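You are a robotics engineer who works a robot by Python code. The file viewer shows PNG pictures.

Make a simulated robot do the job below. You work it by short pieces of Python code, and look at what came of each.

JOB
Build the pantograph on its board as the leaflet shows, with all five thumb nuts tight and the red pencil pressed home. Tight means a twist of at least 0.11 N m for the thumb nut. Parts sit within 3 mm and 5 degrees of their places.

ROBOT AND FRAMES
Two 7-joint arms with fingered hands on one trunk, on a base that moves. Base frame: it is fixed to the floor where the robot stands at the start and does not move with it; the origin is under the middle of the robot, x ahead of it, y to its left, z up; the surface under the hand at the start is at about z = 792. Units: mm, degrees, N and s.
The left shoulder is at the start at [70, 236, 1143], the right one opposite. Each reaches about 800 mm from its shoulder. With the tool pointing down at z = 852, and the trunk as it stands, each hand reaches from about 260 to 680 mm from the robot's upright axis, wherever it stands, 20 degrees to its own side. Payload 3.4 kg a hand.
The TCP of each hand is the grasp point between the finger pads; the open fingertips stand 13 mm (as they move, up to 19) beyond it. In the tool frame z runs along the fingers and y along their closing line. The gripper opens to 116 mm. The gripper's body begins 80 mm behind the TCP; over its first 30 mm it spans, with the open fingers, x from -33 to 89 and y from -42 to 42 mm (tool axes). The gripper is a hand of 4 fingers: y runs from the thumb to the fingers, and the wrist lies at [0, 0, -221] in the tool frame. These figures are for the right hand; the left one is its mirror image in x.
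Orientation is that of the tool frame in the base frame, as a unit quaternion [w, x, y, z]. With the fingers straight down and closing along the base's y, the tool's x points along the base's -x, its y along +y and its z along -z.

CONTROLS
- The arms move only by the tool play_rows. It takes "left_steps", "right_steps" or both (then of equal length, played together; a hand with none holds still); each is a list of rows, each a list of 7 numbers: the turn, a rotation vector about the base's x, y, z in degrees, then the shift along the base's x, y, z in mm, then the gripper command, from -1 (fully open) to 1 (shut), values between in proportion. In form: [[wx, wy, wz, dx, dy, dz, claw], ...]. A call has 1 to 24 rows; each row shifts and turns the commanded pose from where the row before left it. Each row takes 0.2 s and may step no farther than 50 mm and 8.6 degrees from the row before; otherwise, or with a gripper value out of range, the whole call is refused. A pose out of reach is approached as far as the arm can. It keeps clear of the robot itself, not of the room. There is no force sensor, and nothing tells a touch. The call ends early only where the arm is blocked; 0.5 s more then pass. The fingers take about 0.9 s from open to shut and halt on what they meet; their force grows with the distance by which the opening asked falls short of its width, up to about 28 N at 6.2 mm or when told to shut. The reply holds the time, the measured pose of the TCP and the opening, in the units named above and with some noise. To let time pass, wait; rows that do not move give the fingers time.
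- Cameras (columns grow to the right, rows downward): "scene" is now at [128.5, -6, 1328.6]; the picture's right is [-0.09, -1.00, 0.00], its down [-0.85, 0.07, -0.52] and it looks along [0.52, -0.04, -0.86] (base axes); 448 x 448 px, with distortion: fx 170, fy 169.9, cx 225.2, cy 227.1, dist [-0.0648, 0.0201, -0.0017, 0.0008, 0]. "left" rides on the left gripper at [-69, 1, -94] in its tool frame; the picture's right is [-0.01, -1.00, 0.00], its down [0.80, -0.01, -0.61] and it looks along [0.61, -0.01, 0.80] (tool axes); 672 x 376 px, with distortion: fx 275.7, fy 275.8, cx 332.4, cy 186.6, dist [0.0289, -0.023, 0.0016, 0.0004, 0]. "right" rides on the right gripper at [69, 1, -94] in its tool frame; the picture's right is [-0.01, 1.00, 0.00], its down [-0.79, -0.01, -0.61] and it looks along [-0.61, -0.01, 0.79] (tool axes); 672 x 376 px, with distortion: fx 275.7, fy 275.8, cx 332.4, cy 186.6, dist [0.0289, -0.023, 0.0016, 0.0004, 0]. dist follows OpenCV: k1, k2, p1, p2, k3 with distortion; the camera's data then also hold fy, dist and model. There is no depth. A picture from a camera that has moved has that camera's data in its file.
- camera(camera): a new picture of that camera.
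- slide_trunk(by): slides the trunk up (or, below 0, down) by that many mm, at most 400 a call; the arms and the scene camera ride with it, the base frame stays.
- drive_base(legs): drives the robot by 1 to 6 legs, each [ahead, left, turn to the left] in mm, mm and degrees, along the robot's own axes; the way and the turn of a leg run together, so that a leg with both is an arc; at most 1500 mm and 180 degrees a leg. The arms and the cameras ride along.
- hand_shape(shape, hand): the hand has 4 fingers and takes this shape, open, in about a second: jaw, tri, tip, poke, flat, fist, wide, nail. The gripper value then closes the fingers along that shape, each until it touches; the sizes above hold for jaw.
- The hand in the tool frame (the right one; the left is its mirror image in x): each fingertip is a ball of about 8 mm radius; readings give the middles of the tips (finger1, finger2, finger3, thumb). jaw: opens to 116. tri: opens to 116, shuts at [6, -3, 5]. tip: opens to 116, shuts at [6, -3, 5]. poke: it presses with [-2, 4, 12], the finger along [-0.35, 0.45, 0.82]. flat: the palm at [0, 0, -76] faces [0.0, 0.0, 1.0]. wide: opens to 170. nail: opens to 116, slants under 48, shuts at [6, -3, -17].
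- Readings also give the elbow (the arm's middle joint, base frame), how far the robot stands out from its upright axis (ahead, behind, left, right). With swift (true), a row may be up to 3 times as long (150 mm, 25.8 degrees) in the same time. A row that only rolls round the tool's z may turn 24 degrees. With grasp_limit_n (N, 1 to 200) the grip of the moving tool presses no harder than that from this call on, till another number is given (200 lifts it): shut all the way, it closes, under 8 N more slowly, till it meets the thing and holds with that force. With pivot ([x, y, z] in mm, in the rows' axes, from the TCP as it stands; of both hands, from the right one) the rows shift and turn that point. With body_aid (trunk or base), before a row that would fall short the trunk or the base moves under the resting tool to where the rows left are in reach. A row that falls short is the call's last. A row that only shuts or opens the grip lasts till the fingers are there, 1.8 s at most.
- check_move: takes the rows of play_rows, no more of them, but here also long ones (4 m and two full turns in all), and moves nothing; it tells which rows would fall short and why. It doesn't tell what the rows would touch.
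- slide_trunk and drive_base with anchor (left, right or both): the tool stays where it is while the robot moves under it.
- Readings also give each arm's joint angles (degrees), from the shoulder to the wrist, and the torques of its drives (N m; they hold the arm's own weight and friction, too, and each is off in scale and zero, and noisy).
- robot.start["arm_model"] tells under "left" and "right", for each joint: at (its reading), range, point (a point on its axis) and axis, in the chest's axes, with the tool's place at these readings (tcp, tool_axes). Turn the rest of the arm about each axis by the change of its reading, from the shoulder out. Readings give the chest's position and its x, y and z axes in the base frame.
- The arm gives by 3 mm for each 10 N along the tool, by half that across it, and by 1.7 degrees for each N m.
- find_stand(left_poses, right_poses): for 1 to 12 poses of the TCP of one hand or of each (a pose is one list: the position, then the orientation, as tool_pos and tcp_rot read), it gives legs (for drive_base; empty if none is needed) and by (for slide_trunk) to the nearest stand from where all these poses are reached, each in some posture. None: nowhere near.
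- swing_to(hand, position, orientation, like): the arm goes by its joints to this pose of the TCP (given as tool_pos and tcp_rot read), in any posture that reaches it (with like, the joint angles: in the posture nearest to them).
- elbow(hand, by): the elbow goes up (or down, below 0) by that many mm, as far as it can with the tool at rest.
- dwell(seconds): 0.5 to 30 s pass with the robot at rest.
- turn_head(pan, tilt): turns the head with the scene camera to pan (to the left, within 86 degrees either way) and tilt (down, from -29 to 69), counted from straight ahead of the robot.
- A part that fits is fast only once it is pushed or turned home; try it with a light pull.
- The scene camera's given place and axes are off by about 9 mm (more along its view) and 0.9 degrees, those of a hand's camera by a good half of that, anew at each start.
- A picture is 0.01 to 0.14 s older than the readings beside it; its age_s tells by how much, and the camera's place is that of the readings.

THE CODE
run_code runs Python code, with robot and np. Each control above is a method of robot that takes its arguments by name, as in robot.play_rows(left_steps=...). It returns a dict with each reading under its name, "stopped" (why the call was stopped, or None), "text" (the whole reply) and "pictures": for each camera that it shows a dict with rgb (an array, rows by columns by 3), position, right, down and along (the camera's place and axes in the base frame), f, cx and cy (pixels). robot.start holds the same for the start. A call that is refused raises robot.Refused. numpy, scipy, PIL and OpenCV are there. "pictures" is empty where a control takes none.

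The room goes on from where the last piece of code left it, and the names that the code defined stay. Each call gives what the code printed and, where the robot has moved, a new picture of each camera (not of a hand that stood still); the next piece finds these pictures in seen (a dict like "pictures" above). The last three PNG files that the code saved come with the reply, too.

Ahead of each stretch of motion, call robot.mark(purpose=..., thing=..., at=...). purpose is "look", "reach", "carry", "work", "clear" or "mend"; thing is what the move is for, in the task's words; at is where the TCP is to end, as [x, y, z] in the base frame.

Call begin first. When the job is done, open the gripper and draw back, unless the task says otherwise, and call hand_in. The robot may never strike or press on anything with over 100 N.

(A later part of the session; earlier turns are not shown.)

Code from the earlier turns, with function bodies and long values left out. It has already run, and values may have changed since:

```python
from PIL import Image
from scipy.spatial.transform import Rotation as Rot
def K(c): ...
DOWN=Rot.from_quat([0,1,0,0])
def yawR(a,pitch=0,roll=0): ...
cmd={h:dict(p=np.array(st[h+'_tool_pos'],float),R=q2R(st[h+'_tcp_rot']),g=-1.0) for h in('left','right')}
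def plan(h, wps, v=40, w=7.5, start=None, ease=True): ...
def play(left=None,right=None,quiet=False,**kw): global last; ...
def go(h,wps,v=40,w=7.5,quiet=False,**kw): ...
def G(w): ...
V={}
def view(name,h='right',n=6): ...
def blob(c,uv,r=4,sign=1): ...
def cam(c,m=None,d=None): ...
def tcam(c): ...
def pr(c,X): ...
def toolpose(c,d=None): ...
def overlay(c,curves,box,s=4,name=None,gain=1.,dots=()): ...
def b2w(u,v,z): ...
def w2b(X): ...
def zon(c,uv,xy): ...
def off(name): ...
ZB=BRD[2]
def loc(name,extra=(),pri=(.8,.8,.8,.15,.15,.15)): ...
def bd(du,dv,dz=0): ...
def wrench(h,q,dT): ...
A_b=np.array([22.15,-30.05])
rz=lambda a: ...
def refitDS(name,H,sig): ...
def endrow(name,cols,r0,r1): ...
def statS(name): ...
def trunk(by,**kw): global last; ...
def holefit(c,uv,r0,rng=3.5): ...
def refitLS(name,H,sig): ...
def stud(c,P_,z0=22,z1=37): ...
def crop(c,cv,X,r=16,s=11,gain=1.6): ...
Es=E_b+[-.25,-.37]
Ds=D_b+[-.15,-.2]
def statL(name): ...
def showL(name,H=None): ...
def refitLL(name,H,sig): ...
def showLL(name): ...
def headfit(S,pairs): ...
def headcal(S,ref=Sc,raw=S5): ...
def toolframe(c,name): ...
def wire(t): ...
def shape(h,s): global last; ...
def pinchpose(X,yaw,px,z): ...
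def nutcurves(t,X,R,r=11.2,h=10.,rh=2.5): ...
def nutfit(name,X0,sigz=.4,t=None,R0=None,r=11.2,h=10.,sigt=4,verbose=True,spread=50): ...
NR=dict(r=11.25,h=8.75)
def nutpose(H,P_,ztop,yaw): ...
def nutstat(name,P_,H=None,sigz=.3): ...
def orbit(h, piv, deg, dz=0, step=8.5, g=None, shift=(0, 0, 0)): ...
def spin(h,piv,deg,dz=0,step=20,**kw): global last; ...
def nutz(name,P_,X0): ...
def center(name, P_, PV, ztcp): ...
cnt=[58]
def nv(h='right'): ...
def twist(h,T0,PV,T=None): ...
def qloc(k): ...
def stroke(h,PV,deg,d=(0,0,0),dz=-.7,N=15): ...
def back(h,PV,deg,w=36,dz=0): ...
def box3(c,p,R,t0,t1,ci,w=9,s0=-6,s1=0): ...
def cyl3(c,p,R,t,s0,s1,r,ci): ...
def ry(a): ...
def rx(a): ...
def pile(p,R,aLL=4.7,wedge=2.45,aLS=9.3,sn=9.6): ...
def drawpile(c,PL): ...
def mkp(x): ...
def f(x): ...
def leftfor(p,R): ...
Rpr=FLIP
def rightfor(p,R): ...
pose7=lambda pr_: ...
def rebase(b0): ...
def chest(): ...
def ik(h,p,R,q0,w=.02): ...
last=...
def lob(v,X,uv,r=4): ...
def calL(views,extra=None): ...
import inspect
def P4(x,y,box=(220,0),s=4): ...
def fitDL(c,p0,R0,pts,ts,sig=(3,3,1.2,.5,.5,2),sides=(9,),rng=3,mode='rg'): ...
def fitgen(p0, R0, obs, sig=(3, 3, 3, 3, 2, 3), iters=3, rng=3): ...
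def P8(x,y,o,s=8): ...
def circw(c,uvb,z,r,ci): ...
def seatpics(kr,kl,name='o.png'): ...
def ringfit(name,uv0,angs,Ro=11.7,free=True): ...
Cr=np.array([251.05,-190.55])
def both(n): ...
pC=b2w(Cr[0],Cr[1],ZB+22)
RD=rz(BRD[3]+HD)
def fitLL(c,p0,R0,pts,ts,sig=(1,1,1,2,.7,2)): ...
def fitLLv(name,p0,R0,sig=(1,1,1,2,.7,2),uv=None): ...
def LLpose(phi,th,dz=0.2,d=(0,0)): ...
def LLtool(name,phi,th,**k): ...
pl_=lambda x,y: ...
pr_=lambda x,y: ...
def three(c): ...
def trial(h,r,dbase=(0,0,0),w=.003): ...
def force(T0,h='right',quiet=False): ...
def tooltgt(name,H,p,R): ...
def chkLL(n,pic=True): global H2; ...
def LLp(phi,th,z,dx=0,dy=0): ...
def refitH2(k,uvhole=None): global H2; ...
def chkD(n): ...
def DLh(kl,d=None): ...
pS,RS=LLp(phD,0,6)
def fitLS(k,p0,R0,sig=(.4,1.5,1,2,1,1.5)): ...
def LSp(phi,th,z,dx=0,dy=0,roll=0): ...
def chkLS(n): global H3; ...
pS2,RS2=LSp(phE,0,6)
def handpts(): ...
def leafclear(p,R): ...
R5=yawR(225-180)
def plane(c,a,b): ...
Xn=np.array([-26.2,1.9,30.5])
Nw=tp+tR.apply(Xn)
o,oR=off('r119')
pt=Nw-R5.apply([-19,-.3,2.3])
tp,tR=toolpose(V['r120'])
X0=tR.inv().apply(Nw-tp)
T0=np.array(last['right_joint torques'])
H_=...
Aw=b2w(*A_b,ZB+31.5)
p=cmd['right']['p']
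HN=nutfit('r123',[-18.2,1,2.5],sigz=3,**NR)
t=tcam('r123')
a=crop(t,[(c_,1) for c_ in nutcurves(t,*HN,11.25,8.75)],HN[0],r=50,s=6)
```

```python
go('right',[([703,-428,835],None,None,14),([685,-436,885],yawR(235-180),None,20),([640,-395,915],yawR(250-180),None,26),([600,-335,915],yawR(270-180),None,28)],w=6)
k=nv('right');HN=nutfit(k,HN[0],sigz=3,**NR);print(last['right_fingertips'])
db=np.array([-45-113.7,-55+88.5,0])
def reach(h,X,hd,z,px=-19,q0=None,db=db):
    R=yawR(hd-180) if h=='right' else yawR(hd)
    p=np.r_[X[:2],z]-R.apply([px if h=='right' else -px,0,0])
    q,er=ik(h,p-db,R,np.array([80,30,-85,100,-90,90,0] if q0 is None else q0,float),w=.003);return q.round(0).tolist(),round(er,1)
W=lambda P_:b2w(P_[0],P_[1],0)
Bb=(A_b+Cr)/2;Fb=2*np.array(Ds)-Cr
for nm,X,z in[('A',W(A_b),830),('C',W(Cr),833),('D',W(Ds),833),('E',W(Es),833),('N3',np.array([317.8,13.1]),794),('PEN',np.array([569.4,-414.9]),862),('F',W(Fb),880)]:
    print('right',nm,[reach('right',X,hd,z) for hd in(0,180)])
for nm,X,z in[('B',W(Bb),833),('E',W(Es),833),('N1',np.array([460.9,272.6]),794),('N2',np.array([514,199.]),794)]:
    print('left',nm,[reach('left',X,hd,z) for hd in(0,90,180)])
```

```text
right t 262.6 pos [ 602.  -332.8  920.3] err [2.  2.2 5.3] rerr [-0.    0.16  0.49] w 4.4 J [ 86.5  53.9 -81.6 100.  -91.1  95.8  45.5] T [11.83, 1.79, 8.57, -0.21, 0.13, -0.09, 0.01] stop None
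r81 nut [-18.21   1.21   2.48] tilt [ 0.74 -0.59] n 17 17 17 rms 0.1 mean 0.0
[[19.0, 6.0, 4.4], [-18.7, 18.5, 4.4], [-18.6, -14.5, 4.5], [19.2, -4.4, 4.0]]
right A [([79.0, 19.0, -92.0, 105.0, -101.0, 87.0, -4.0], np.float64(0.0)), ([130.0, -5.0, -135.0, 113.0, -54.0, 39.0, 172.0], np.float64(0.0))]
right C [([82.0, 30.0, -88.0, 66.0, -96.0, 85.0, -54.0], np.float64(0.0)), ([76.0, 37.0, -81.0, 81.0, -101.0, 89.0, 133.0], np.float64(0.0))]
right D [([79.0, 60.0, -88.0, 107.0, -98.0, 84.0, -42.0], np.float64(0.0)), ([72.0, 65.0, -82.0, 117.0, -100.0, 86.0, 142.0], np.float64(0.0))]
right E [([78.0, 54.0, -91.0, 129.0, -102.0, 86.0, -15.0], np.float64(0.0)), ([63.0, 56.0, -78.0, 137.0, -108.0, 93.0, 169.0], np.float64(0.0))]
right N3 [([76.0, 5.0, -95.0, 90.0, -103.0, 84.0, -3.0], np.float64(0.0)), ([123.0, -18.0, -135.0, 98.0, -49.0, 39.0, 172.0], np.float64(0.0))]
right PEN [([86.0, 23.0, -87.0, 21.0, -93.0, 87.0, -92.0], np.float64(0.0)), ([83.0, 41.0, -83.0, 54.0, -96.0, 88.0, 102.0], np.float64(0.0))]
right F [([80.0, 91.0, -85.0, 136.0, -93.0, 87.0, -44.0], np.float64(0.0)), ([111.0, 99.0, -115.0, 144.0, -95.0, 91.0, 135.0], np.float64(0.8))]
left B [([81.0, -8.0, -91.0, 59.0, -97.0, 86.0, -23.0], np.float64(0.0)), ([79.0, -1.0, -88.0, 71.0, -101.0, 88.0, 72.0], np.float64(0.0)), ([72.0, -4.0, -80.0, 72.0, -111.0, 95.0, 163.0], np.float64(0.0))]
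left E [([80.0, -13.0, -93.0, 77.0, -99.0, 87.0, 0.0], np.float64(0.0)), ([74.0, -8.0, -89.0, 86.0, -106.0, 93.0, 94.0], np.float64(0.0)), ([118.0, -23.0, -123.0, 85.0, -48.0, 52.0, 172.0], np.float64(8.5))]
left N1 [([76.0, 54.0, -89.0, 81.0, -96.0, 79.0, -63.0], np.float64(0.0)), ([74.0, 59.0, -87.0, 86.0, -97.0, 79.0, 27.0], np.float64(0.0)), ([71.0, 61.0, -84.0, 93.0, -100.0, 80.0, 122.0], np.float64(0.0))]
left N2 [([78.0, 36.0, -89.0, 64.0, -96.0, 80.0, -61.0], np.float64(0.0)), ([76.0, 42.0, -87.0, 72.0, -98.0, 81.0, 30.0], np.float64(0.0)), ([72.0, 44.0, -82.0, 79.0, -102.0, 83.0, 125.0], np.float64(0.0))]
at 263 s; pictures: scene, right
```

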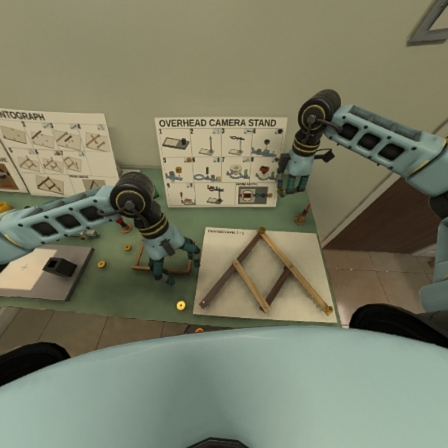

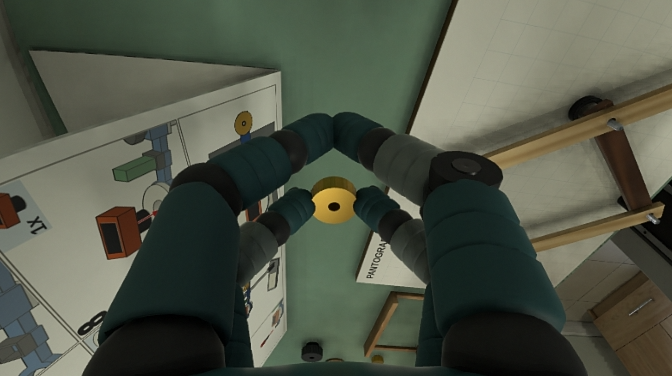

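```python
cnt[0]=200
b0=np.array(last['robot x, y, heading']);print(b0)
last=robot.drive_base(legs=[[-159,33,0]]);print(last['stopped'],last['robot x, y, heading'],last['chest position']);rebase(b0)
k=nv('right');HN=nutfit(k,HN[0],sigz=3,**NR);print(last['right_fingertips'])
V[k].pop('d',None);loc(k,pri=(6,6,1.5,.2,.2,.8))
cr=cam(k);overlay(cr,box3(cr,pC,RD,-292,12,0)+box3(cr,pS,RS,-292,12,4)+box3(cr,pS2,RS2,-152,12,1),(0,0,672,376),2,'o.png',gain=1.3);
```

```text
[113.7 -88.5   0. ]
None [-46.3, -57.4, 0.1] [-44.1, -57.5, 1117.8]
left t 264.4 pos [238.   30.3 868.5] err [0.15 0.7  0.5 ] rerr [ 0.03 -0.17 -0.08] w 59.5 J [ 67.5  48.  -76.2 128.5 -83.3  89.   20.8] T [7.54, 0.43, 5.43, 1.08, 0.36, -0.2, -0.09] stop None
right t 264.4 pos [ 442.7 -300.6  919.9] err [2.27 2.45 4.9 ] rerr [-0.16 -0.    0.39] w 4.4 J [ 86.6  53.9 -81.7  99.9 -91.1  95.8  45.5] T [11.7, 0.5, 7.68, -0.12, -0.14, 0.0, -0.01] stop None
r201 nut [-18.22   1.22   2.48] tilt [ 0.39 -0.67] n 16 17 17 rms 0.21 mean -0.01
[[19.0, 6.0, 4.4], [-18.7, 18.5, 4.4], [-18.6, -14.5, 4.5], [19.2, -4.4, 4.0]]
r201 grid 34 d [ 0.24  0.27  0.02  0.04  0.07 -0.01] rms 0.21 sd [0.32 0.17 0.28 0.08 0.12 0.03]
at 264 s; pictures: scene, right, left, o.png
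```

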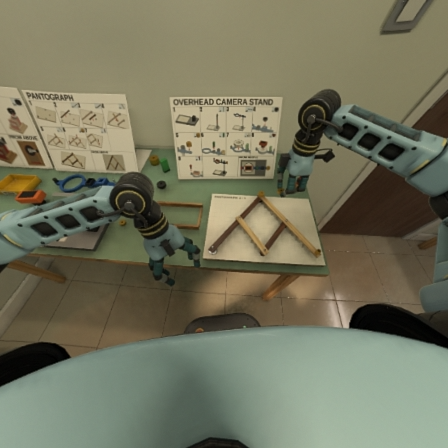

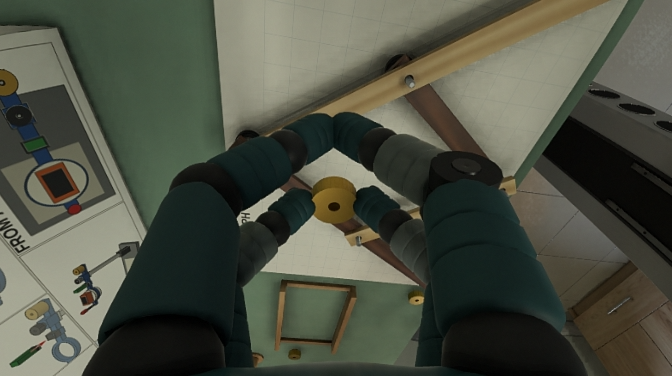

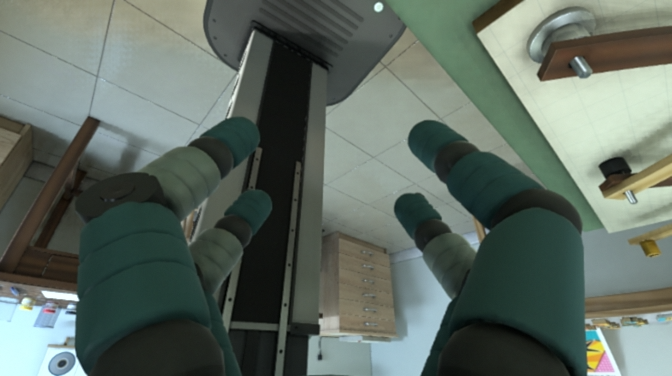

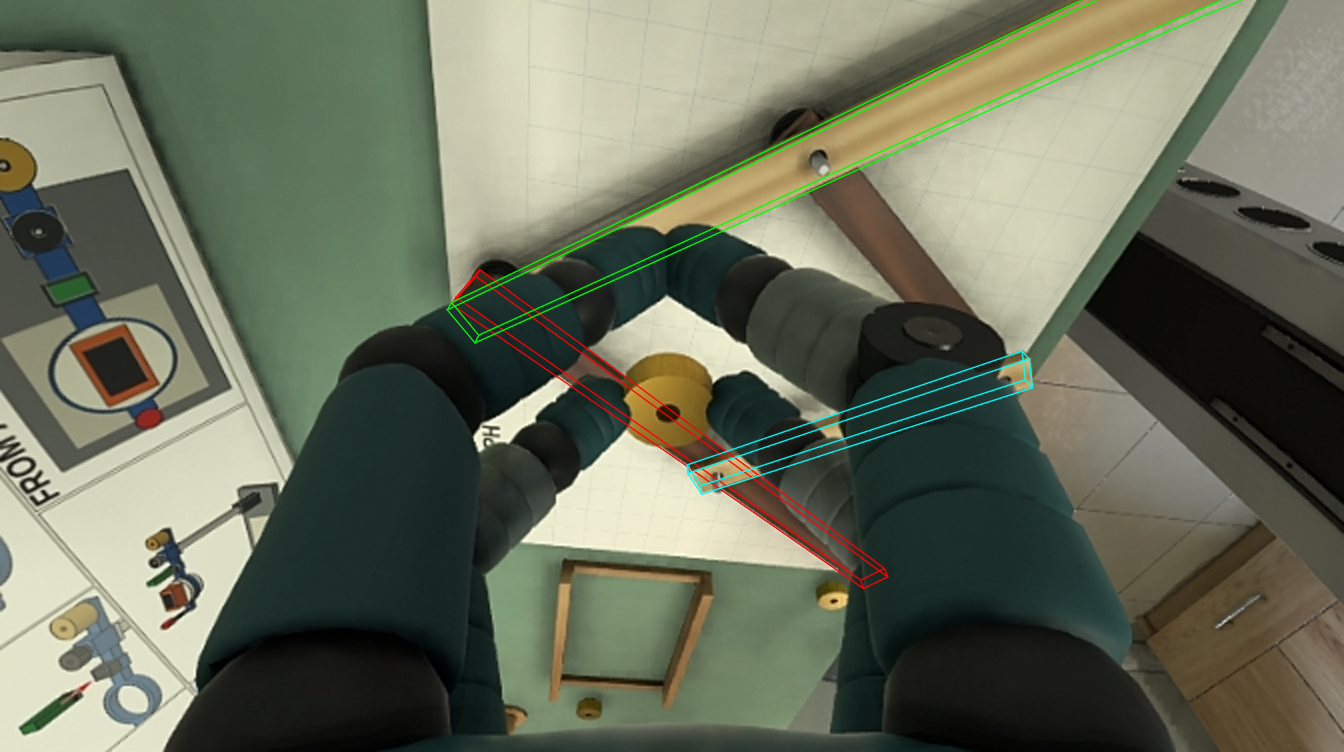

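```python
def headR(h,hd,lean=0):
    # tool pointing down with its camera toward heading hd; lean>0 lifts the camera-side finger pair
    return rz(hd)*ry(-lean)*(Rpr if h=='right' else rz(180)*DOWN*rz(0))
print(headR('right',155).apply([1,0,0]),headR('left',175).apply([-1,0,0]),headR('left',175).apply([0,0,1]),headR('right',0,5).apply([19,0,0]))
```

```text
[-0.91  0.42  0.  ] [ 1.   -0.09  0.  ] [ 0.  0. -1.] [18.93  0.    1.66]
at 264 s; pictures: none, as the robot has not moved
```

```python
def headR(h,hd,lean=0): return rz(hd)*ry(-lean)*(Rpr if h=='right' else DOWN)
def heading(h,R=None):
    v=(R or cmd[h]['R']).apply([1,0,0] if h=='right' else [-1,0,0]);return np.degrees(np.arctan2(v[1],v[0]))
def planturn(h,p1,hd1,turn,g=None,lean=0,via=None,v=30,w=8.3,zfun=None,oR=None):
    # straight move with a long turn (deg, + = CCW) about the upright
    s=cmd[h];p0=s['p'];R0=s['R'];R1=(oR or Rot.identity())*headR(h,hd1,lean)
    n_=int(max(np.ceil(abs(turn)/w),np.ceil(np.linalg.norm(p1-p0)/v)));rest=(rz(turn)*R0).inv()*R1;wps=[]
    for i in range(1,n_+1):
        f=i/n_;sm=f*f*(3-2*f)*.5+f*.5;p=p0+(p1-p0)*sm
        if zfun: p[2]=zfun(f)
        wps.append((p,rz(turn*f)*R0*Rot.from_rotvec(rest.as_rotvec()*f),None if g is None else s['g']+(g-s['g'])*f,50))
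    return plan(h,wps,50,8.6)
N2=np.array([514.0,199.0,791.1]);N1=np.array([460.9,272.6,791.1]);N3=np.array([317.8,13.1,791.1])
o,oR=off('r201');RA=headR('right',152)
pA=b2w(*A_b,ZB+58)-RA.apply(HN[0])+o
z0=cmd['right']['p'][2]
rr=planturn('right',pA,152,242,oR=oR,zfun=lambda f:z0+(pA[2]-z0)*f**2.5)
RLn=headR('left',168);pLn=N2-RLn.apply([19,0,0])+[-6,0,90]
print(heading('left'),heading('right'))
ll=planturn('left',pLn,168,168-heading('left'),g=G(36),zfun=lambda f:868+(pLn[2]-868)*f+25*np.sin(np.pi*f))
print(len(rr),len(ll));print(robot.check_move(right_steps=rr[:24])['text']);print(robot.check_move(left_steps=ll)['text'])
```

```text
32.23951526614833 -89.9
30 17
every row is in reach
right fingertips at the last pose, as now bent (base frame): [[323.0, -66.0, 875.0], [344.0, -100.0, 876.0], [312.0, -108.0, 876.0], [313.0, -68.0, 876.0]]
every row is in reach
left fingertips at the last pose, as now bent (base frame): [[465.0, 171.0, 878.0], [502.0, 164.0, 878.0], [518.0, 237.0, 877.0], [481.0, 245.0, 878.0]]
at 264 s; pictures: scene
```

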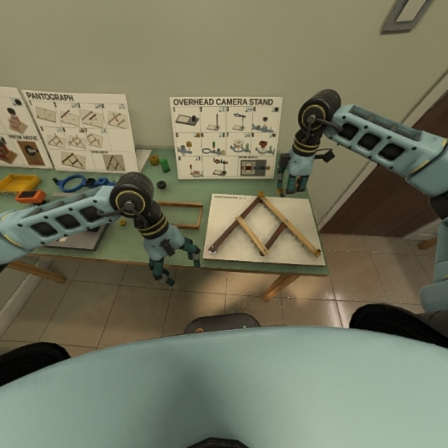

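```python
robot.mark(purpose="carry",thing="thumb nut",at=[float(x) for x in pA-[0,0,20]])
play(right=rr,left=ll)
k=nv('right');loc(k);HN=nutfit(k,HN[0],sigz=3,**NR);print(last['right_fingertips'],last['right_elbow'],last['left_elbow']);nutstat(k,A_b,HN)
cr=cam(k);t=tcam(k)
cv=[(c_,1) for c_ in nutcurves(t,*HN,11.25,8.75)]+[circw(cr,A_b,ZB+31.5,1.5,2),circw(cr,A_b,ZB+22,2.5,2)]+box3(cr,pC,RD,-292,-100,0)
overlay(cr,cv,(240,60,430,260),5,'o.png',gain=1.6);
```

```text
left t 271.9 pos [491.5 205.1 882.4] err [2.08 2.15 1.3 ] rerr [-0.08  0.35 -0.17] w 35.4 J [ 77.7  46.9 -74.5  85.  -98.9  95.8 114.1] T [10.65, 1.1, 6.53, 0.95, 0.05, -0.09, -0.06] stop None
right t 271.9 pos [299.6 -47.9 851.3] err [2.85 1.52 4.56] rerr [-0.23  0.25  0.33] w 4.4 J [  82.8   18.7  -91.5  112.6  -97.7   89.2 -147.7] T [11.45, 0.1, 7.81, 0.47, 0.05, -0.07, 0.01] stop None
r202 grid 36 d [-0.08  0.77 -0.3   0.07  0.03  0.02] rms 0.17 sd [0.29 0.19 0.31 0.08 0.07 0.06]
r202 nut [-18.     1.25   2.24] tilt [ 0.79 -1.03] n 17 17 17 rms 0.24 mean -0.01
[[19.0, 6.0, 4.4], [-18.7, 18.5, 4.4], [-18.6, -14.5, 4.5], [19.2, -4.4, 4.0]] [292.9, -354.2, 1083.0] [226.8, 359.8, 1081.9]
top [ 1.08 -1.22 57.69] bottom [ 0.85 -1.31 48.69]
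at 272 s; pictures: scene, right, left, o.png
```

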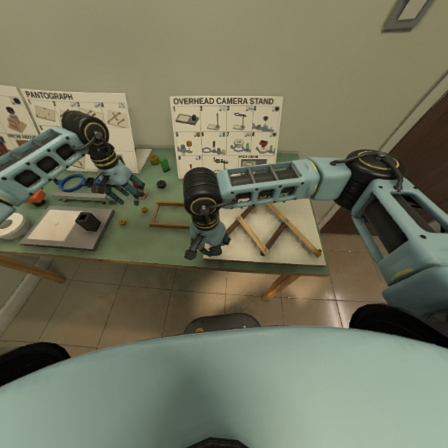

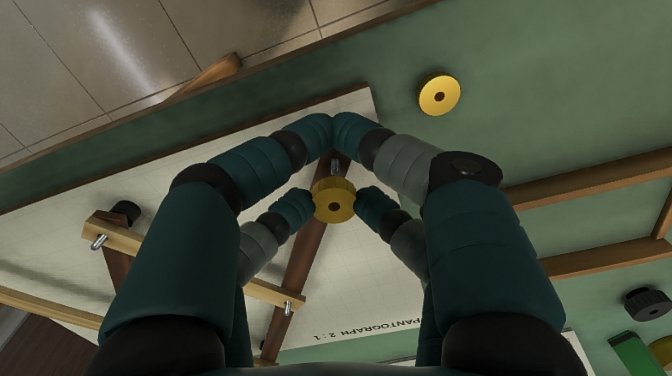

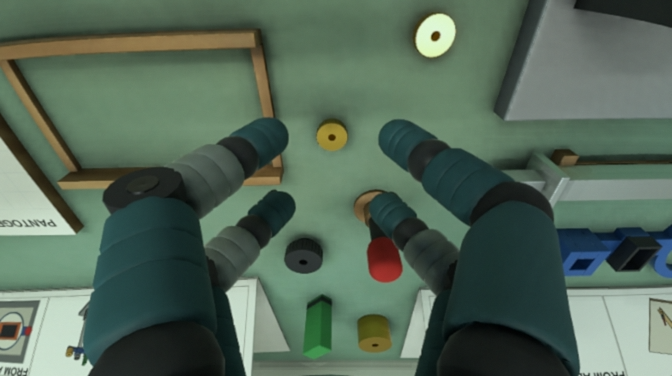

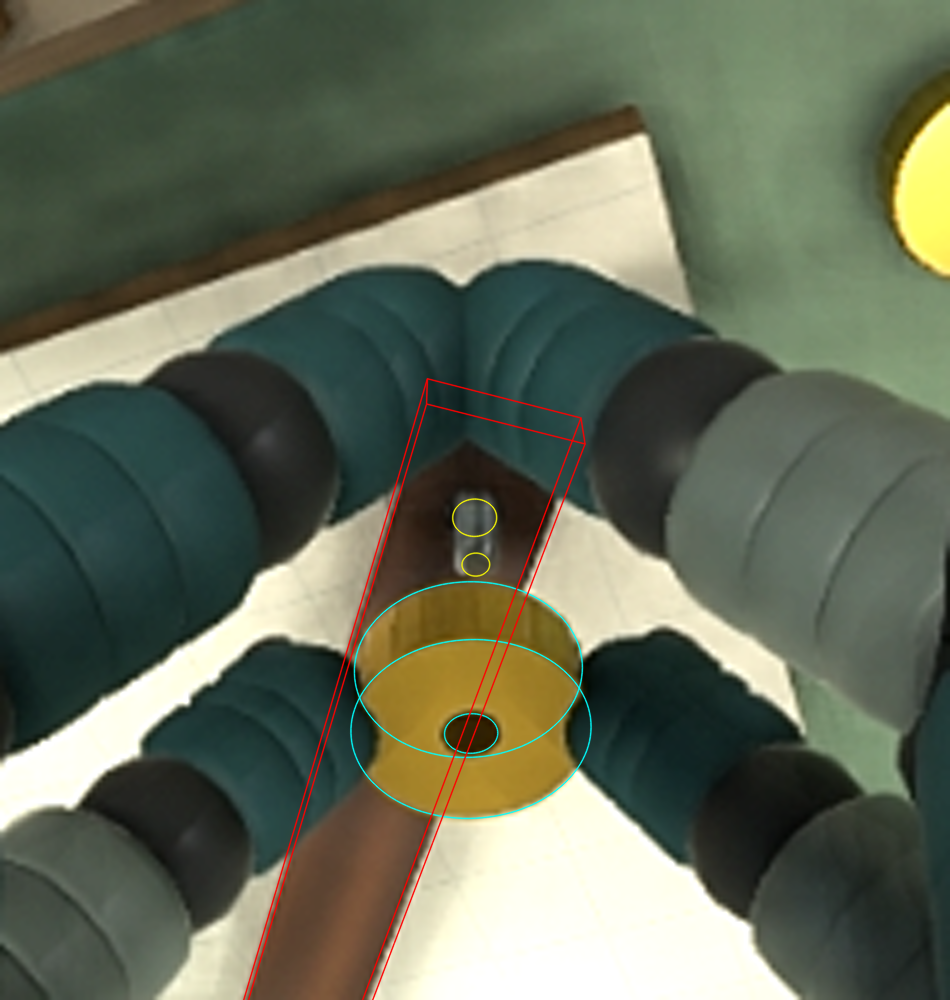

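```python
def nuttgt(k,h,Hn,P_,ztop,hd,lean=0):
    R=headR(h,hd,lean);o,oR=off(k);return (b2w(P_[0],P_[1],ZB+ztop)-R.apply(Hn[0])+o,oR*R,None)
go('right',[nuttgt(k,'right',HN,A_b,44.5,165)],v=4,w=4)
k=nv('right');loc(k);HN=nutfit(k,HN[0],sigz=.5,**NR);w=nutstat(k,A_b,HN);T0=np.array(last['right_joint torques'])
```

```text
right t 273.1 pos [297.5 -50.5 837.1] err [2.86 1.44 3.6 ] rerr [ 0.04  0.22 -0.07] w 4.4 J [  82.2   19.3  -93.5  113.3  -99.4   87.2 -160. ] T [11.1, 0.84, 7.87, 0.95, -0.02, -0.03, 0.02] stop None
r203 grid 29 d [-0.02  0.49  0.33 -0.    0.05  0.06] rms 0.2 sd [0.24 0.17 0.24 0.06 0.07 0.05]
r203 nut [-17.95   1.23   2.14] tilt [ 0.67 -1.57] n 17 17 17 rms 0.27 mean -0.03
top [-0.24 -0.19 44.24] bottom [-0.49 -0.24 35.24]
at 273 s; pictures: scene, right
```

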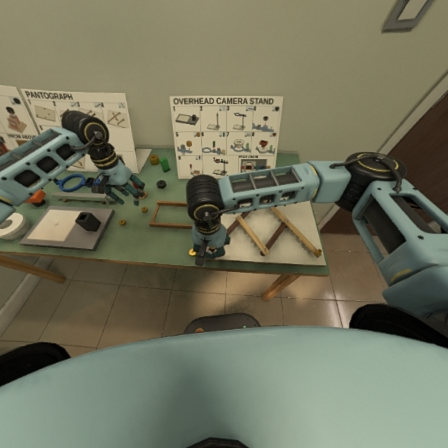

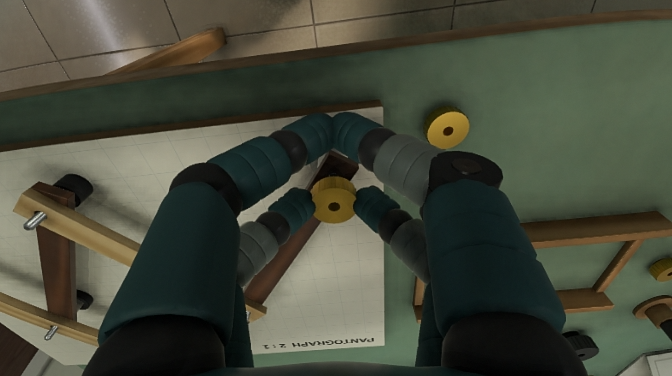

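```python
def avgT(h,n_=8):
    # several readings at rest (a new picture moves nothing and brings fresh readings)
    T=[]
    for i in range(n_):
        r=robot.camera(camera=h)
        if h+'_joint torques' in r: T.append(r[h+'_joint torques'])
    return np.array(T,float)
print(avgT('right',3))
go('right',[(cmd['right']['p']+bd(.35,.2,-4.8),None,None)],v=1.6)
k=nv('right');loc(k);H1=nutfit(k,HN[0],sigz=.5,**NR);w=nutstat(k,A_b,H1);force(T0,'right');print(last['right_fingertips'])
```

```text
[]
right t 274.2 pos [297.9 -50.  834.8] err [2.88 1.8  6.1 ] rerr [ 0.04  0.22 -0.07] w 4.4 J [  81.9   19.1  -93.9  113.1  -99.9   86.8 -159.9] T [10.89, 0.61, 7.34, 1.02, -0.09, -0.03, 0.05] stop None
r204 grid 30 d [-0.64 -0.03 -0.43 -0.01  0.02  0.04] rms 0.2 sd [0.2  0.18 0.24 0.07 0.06 0.06]
r204 nut [-17.8    1.24   2.01] tilt [ 0.47 -1.18] n 17 17 17 rms 0.39 mean -0.06
top [-1.02  0.55 40.77] bottom [-1.22  0.52 31.77]
F toolx -0.7 left 0.4 z 1.5 M [0.12 0.2  0.03]
[[19.0, 6.0, 4.4], [-18.7, 18.5, 4.4], [-18.6, -14.5, 4.5], [19.2, -4.4, 4.0]]
at 274 s; pictures: scene, right
```

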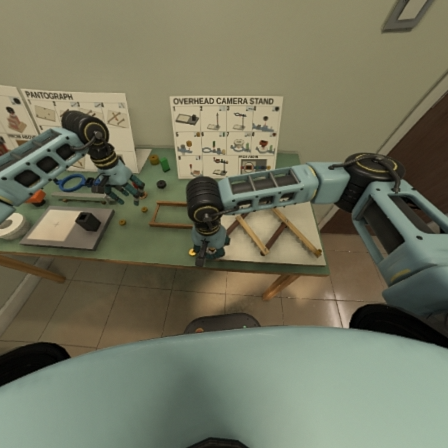

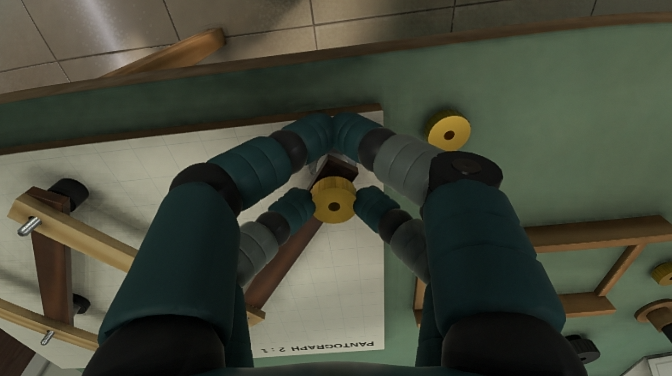

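```python
go('right',[(cmd['right']['p']+bd(1.0,-.5,-.5),None,None),(cmd['right']['p']+bd(1.0,-.5,-3.0),None,None)],v=1.3)
k=nv('right');loc(k);H1=nutfit(k,HN[0],sigz=.5,**NR);w=nutstat(k,A_b,H1);force(T0,'right');print(last['right_fingertips'])
t=tcam(k);a=crop(t,[(c_,1) for c_ in nutcurves(t,*H1,11.25,8.75)],H1[0],r=50,s=7);Image.fromarray(a).save('o.png')
```

```text
right t 274.9 pos [298.9 -51.1 830.8] err [2.98 1.36 5.1 ] rerr [0.04 0.22 0.04] w 4.4 J [  81.6   19.3  -94.2  112.8 -100.2   86.5 -160.4] T [11.19, 1.1, 7.33, -0.48, -0.81, 0.25, 0.04] stop None
r205 grid 29 d [-0.44  0.35  0.2   0.02  0.02  0.03] rms 0.19 sd [0.18 0.23 0.23 0.09 0.06 0.07]
r205 nut [-16.31   1.34   2.29] tilt [0.82 0.83] n 17 17 17 rms 0.72 mean -0.13
top [-1.12  0.14 37.63] bottom [-1.    0.04 28.63]
F toolx 3.0 left 3.8 z 3.0 M [ 0.84 -0.05  0.02]
[[19.0, 6.0, 4.4], [-18.7, 18.5, 4.4], [-18.6, -14.5, 4.5], [19.2, -4.4, 4.0]]
at 275 s; pictures: scene, o.png
```

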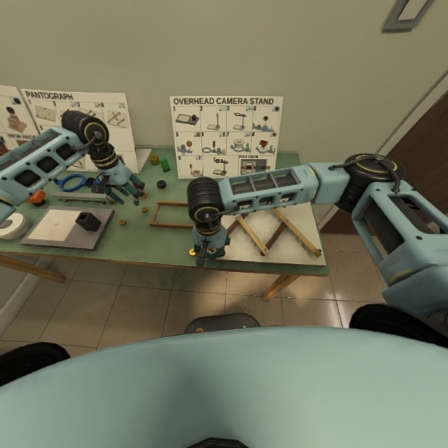

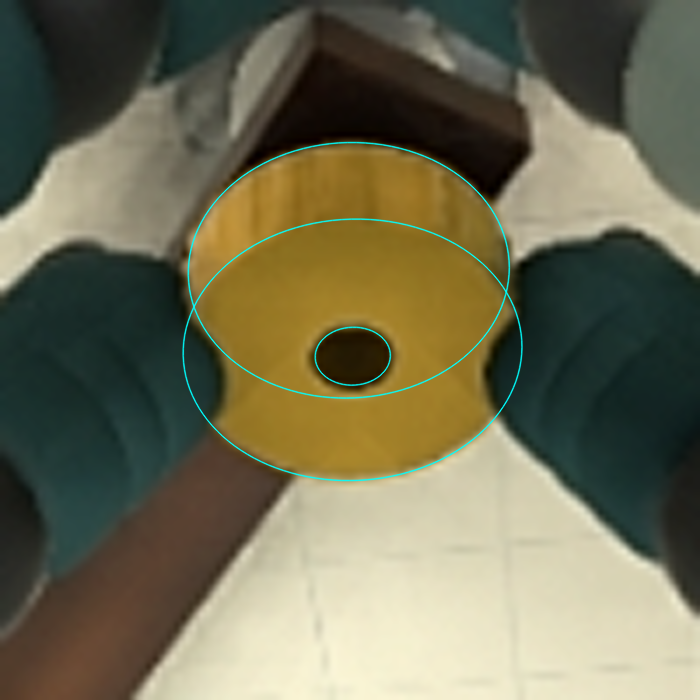

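```python
robot.mark(purpose="work",thing="thumb nut",at=[float(x) for x in cmd['right']['p']])
def axis_in_tool(k,P_,z):
    tp,tR=toolpose(V[k]);return tR.inv().apply(b2w(P_[0],P_[1],ZB+z)-tp)
def holepix(k,X0,r=8):
    t=tcam(k);return blob(t,pr(t,X0)[0],r)
def stat(h,P_,zt,k=None,pic=False,T0_=None):
    k=k or nv(h);loc(k);Xa=axis_in_tool(k,P_,zt);hp=holepix(k,Xa);c=cam(k);X=zon(c,hp,b2w(P_[0],P_[1],0));tp,tR=toolpose(V[k])
    w=wrench(h,last[h+'_joint angles'],np.array(last[h+'_joint torques'])-(T0 if T0_ is None else T0_))
    print(k,'hd %.0f J7 %.0f'%(heading(h),last[h+'_joint angles'][6]),'axis in tool',Xa.round(2),'hole px',hp.round(1),'top %.2f'%(X[2]-ZB),'side',(w2b(X)[:2]-P_).round(2),'TCP %.2f'%(tp[2]-ZB),'\n    F',w[:3].round(1),'T',last[h+'_joint torques'][4:],'tips',[t for t in last[h+'_fingertips'] if (t[0]<0)==(h=='right')])
    return k,Xa,X[2]-ZB,hp
k,Xa,zt,hp=stat('right',A_b,37.3,k=k)
PV=np.array([-17.2,1.3,0])
sh=cmd['right']['R'].apply([.8,0,0])
play(right=[[0,0,0,*map(float,sh),1.0]]+orbit('right',PV,-90,dz=-.3))
k,Xa,zt,hp=stat('right',A_b,37)
t=tcam(k);Image.fromarray(crop(t,[],Xa,r=50,s=7)).save('o.png')
```

```text
r205 grid 29 d [-0.44  0.35  0.2   0.02  0.02  0.03] rms 0.19 sd [0.18 0.23 0.23 0.09 0.06 0.07]
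r205 hd 165 J7 -160 axis in tool [-17.44   1.31   2.62] hole px [333.8 203.7] top 36.54 side [0. 0.] TCP 39.92 
    F [-3.9 -2.8  3. ] T [-0.81, 0.25, 0.04] tips [[-18.7, 18.5, 4.4], [-18.6, -14.5, 4.5]]
right t 277.8 pos [317.3 -36.3 831.1] err [1.92 2.31 5.71] rerr [0.02 0.06 0.06] w 4.4 J [  77.3   15.9  -89.6  106.4 -102.9   90.7  -74.3] T [10.6, -1.05, 6.7, 1.01, 0.52, 0.06, 0.07] stop None
r206 grid 29 d [ 1.14  0.79 -0.08  0.05  0.06  0.07] rms 0.28 sd [0.16 0.16 0.22 0.08 0.06 0.05]
r206 hd 75 J7 -74 axis in tool [-17.97   1.41   2.48] hole px [333.9 204.7] top 36.20 side [-0.07  0.01] TCP 39.41 
    F [ 0.5 -6.3  1.8] T [0.52, 0.06, 0.07] tips [[-18.7, 18.5, 4.4], [-18.6, -14.5, 4.5]]
at 278 s; pictures: scene, right, o.png
```

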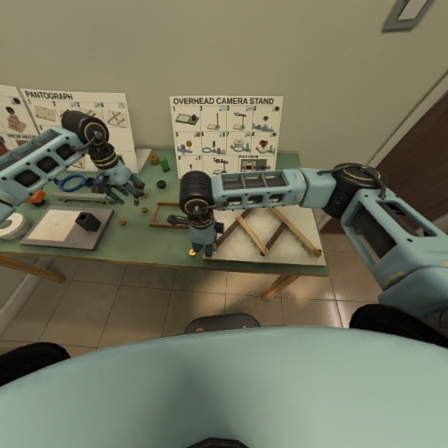

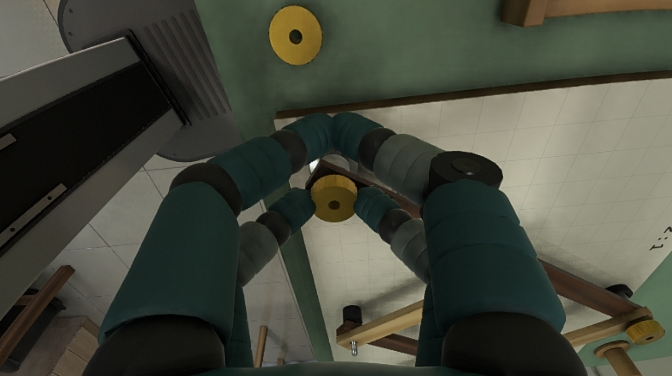

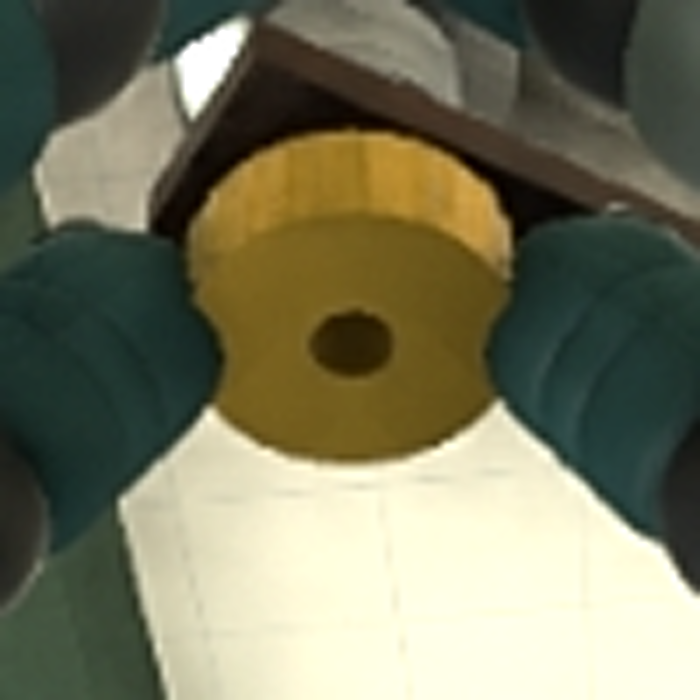

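```python
PV=np.array([-17.9,1.35,0])
play(right=orbit('right',PV,-119,dz=-.3))
k,Xa,zt,hp=stat('right',A_b,36)
play(right=orbit('right',PV,-110,dz=-.25))
k,Xa,zt,hp=stat('right',A_b,35.7)
t=tcam(k);Image.fromarray(crop(t,[],Xa,r=50,s=7)).save('o.png')
```

```text
right t 281.2 pos [329.1 -66.3 830.6] err [3.41 1.48 5.51] rerr [ 0.11 -0.08  0.28] w 4.0 J [  69.2   21.4  -81.5  109.1 -108.    96.5   39.4] T [12.52, -0.79, 8.04, 1.62, -0.18, 0.09, 0.15] stop None
r207 grid 8 d [ 0.71  0.77  0.46 -0.06  0.04 -0.04] rms 0.18 sd [0.13 0.14 0.21 0.14 0.14 0.07]
r207 hd -44 J7 39 axis in tool [-17.74   1.26   3.86] hole px [333.1 204.5] top 36.70 side [0.17 0.25] TCP 39.76 
    F [ 1.3 -4.3 -2.7] T [-0.18, 0.09, 0.15] tips [[-18.8, 16.6, 4.2], [-18.6, -16.1, 4.2]]
right t 284.3 pos [299.4 -62.5 829.2] err [3.   2.7  4.36] rerr [-0.37  0.16  0.1 ] w 4.0 J [  62.4   20.5  -77.8  114.6 -113.2  101.8  153.1] T [10.1, -1.4, 6.9, 2.26, 0.42, 0.23, 0.14] stop None
r208 grid 12 d [ 0.07  0.34  1.48 -0.01  0.11  0.13] rms 0.24 sd [0.18 0.15 0.41 0.13 0.09 0.06]
r208 hd -154 J7 153 axis in tool [-18.55   0.37   4.28] hole px [333.1 205.3] top 36.43 side [-0.33  0.46] TCP 40.02 
    F [ 5.4 -4.4 -0.5] T [0.42, 0.23, 0.14] tips [[-18.8, 16.6, 4.2], [-18.6, -16.1, 4.2]]
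at 284 s; pictures: scene, right, o.png
```

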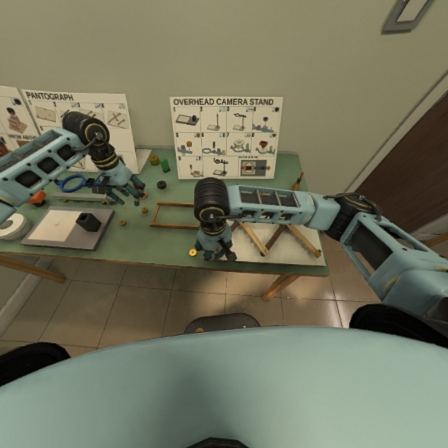

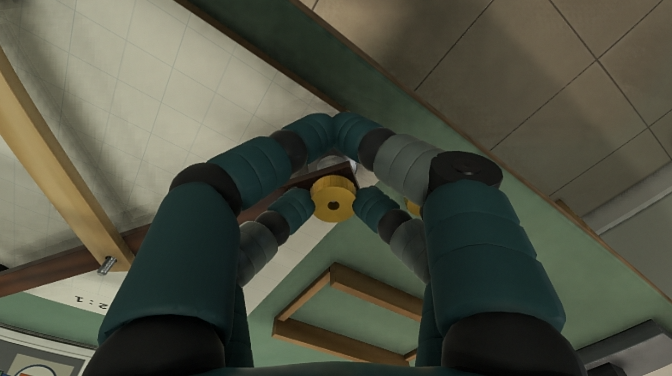

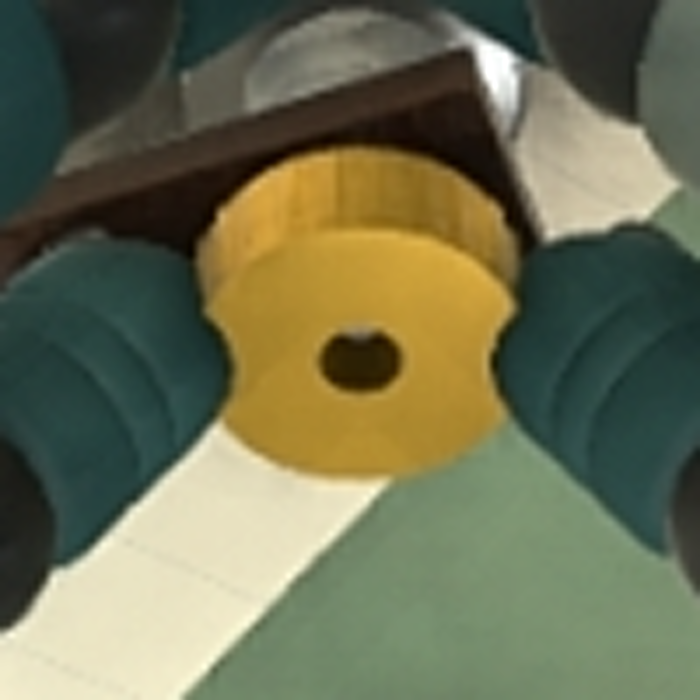

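```python
SG={'right':1,'left':-1}   # wrist reading rises (right) or falls (left) with a clockwise turn
def rewind(h,P_,ztcp,turn,offk,hd1,wopen=58,up=1.5):
    # open, roll the wrist back (CCW) by turn, and come to the pinch pose at heading hd1
    px=-18.7*SG[h];R1=headR(h,hd1);o,oR=off(offk) if isinstance(offk,str) else offk
    p1=b2w(P_[0],P_[1],ZB+ztcp)-R1.apply([px,0,0])+o;R1=oR*R1
    p0=cmd[h]['p'].copy();R=cmd[h]['R'];d=p1-p0;rows=[[0,0,0,0,0,0,G(34)]]
    rows.append([0,0,0,d[0]*.5,d[1]*.5,max(d[2],0)+up,G(wopen)])
    rem=turn-6;n_=int(np.ceil(rem/23.5));ax=-R.apply([0,0,1])
    rows+=[[*(ax*rem/n_),0,0,0,G(wopen)]]*n_
    Rm=Rot.from_rotvec(ax*rem,degrees=True)*R;pm=p0+[d[0]*.5,d[1]*.5,max(d[2],0)+up]
    rows+=plan(h,[(p1,R1,G(33))],4,4,start=dict(p=pm,R=Rm,g=G(wopen)))
    return [[float(x) for x in r] for r in rows]
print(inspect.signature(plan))
offA=off('r203');print(offA[0],offA[1].as_rotvec(degrees=True),off('r205')[0])
turn=(167-heading('right'))%360;print(turn)
rows=rewind('right',A_b,37.3,turn,offA,167)
print(len(rows));print(robot.check_move(right_steps=rows)['text'])
```

```text
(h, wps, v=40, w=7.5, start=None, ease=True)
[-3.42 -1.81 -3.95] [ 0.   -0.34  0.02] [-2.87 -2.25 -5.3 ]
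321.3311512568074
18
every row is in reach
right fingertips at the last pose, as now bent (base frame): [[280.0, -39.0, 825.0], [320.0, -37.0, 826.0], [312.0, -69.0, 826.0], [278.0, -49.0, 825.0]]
at 284 s; pictures: scene
```

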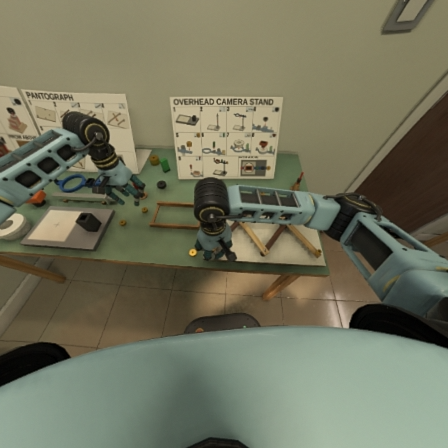

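```python
play(right=rows)
k,Xa,zt,hp=stat('right',A_b,35.8);T0=np.array(last['right_joint torques']);print(last['right_elbow'])
t=tcam(k);H1=nutfit(k,Xa,sigz=3,**NR);Image.fromarray(crop(t,[],Xa,r=50,s=7)).save('o.png')
```

```text
right t 289.2 pos [296.9 -49.8 829.4] err [2.58 1.35 4.98] rerr [-0.26  0.13  0.35] w 35.9 J [  85.4   18.2  -98.   112.7  -98.1   83.3 -161.9] T [11.44, 0.33, 7.64, 0.53, -0.05, -0.01, 0.07] stop None
r209 grid 26 d [ 0.1   0.48  0.54  0.06 -0.04 -0.05] rms 0.2 sd [0.42 0.24 0.45 0.12 0.1  0.08]
r209 hd 167 J7 -162 axis in tool [-19.16  -0.51   3.09] hole px [330.4 207.4] top 36.09 side [0.01 0.2 ] TCP 38.81 
    F [-1.1 -2.8  0.6] T [-0.05, -0.01, 0.07] tips [[-18.6, 24.1, 3.8], [-18.9, -23.9, 3.5]]
[292.8, -352.9, 1090.7]
r209 nut [-18.28  -0.32   1.87] tilt [-0.3  -1.23] n 17 17 17 rms 0.23 mean -0.01
at 289 s; pictures: scene, right, o.png
```

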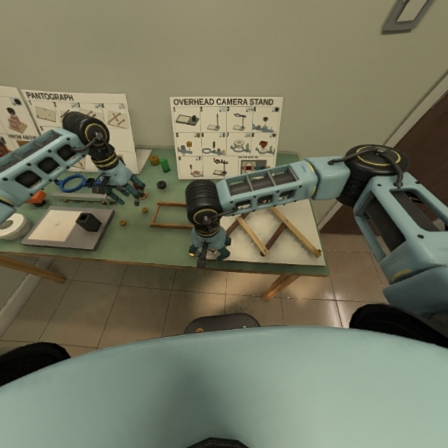

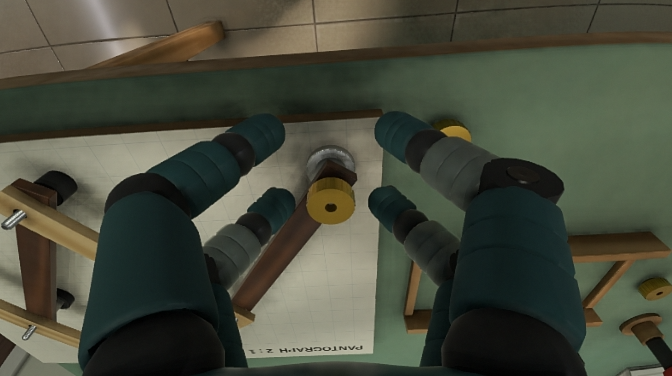

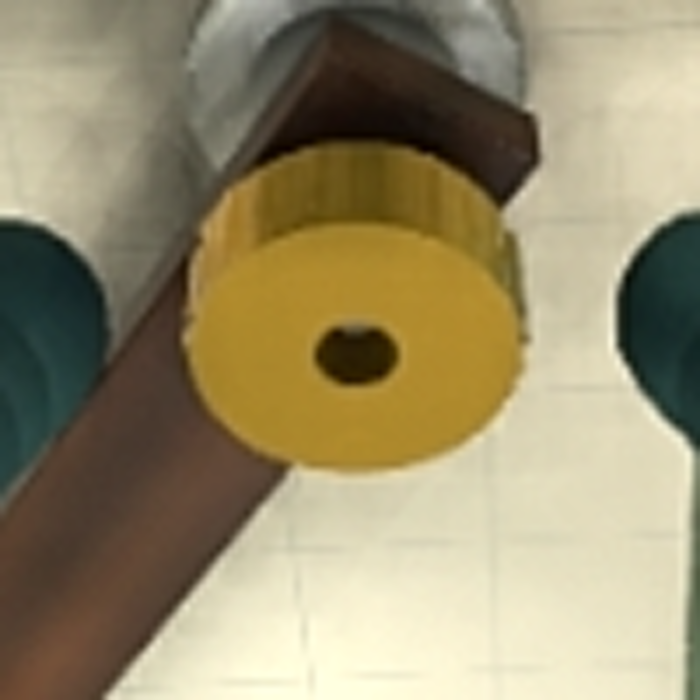

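```python
def pinchtips(h): return sorted([t for t in last[h+'_fingertips'] if (t[0]<0)==(h=='right')],key=lambda t:t[1])
def pinched(h):
    a,b=pinchtips(h);return 29.5<b[1]-a[1]<37.5 and abs(a[1]+b[1])<8
def load(h):
    w=wrench(h,last[h+'_joint angles'],np.array(last[h+'_joint torques'])-T0);return w
def turnseg(h,PV,deg,dz,**kw):
    play(**{h:orbit(h,PV,-deg,dz=dz)},quiet=True,**kw);w=load(h);T=np.array(last[h+'_joint torques'])-T0
    ok=pinched(h) and not last['stopped'] and abs(w[2])<9 and np.hypot(T[4],T[5])<2.2
    print('  seg hd %.0f J7 %.0f z %.1f'%(heading(h),last[h+'_joint angles'][6],last[h+'_tool_pos'][2]-ZB),'Fz %.1f'%w[2],'dT567',T[4:].round(2),pinchtips(h),'ok' if ok else 'NOT OK');return ok
def grab(h,d,N=10):
    g=cmd[h]['g'];rows=[[0,0,0,*map(float,d),G(29)]] if np.linalg.norm(d)>0 else []
    play(**{h:rows+[[0,0,0,0,0,0,1.0]]},grasp_limit_n=N,quiet=True);ok=pinched(h);print('  pinch',pinchtips(h),'z %.1f'%(last[h+'_tool_pos'][2]-ZB),'ok' if ok else 'NOT OK');return ok
PV=np.array([-19.0,-.3,0])
ok=grab('right',[0,0,-1.8])
ok=ok and turnseg('right',PV,161.5,-.35)
ok=ok and turnseg('right',PV,161.5,-.35)
k,Xa,zt,hp=stat('right',A_b,35.3)
t=tcam(k);Image.fromarray(crop(t,[],Xa,r=50,s=7)).save('o.png')
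```

```text
pinch [[-19.0, -16.4, 5.4], [-19.3, 15.8, 4.9]] z 36.5 ok
  seg hd 6 J7 -9 z 37.6 Fz -1.4 dT567 [-0.03 -0.3   0.01] [[-19.0, -16.4, 5.4], [-19.0, 17.0, 4.5]] ok
  seg hd -156 J7 156 z 36.2 Fz -2.5 dT567 [ 0.68 -0.32  0.01] [[-19.0, -16.4, 5.4], [-19.0, 17.0, 4.5]] ok
r210 grid 13 d [-0.72  0.3   0.97  0.04  0.1   0.11] rms 0.26 sd [0.2  0.16 0.42 0.13 0.1  0.05]
r210 hd -156 J7 156 axis in tool [-19.55  -1.07   1.85] hole px [330.1 209.6] top 35.50 side [-0.31  0.48] TCP 37.11 
    F [ 6.9 -4.9 -2.5] T [0.63, -0.33, 0.08] tips [[-19.0, 17.0, 4.5], [-19.0, -16.4, 5.4]]
at 300 s; pictures: scene, right, o.png
```

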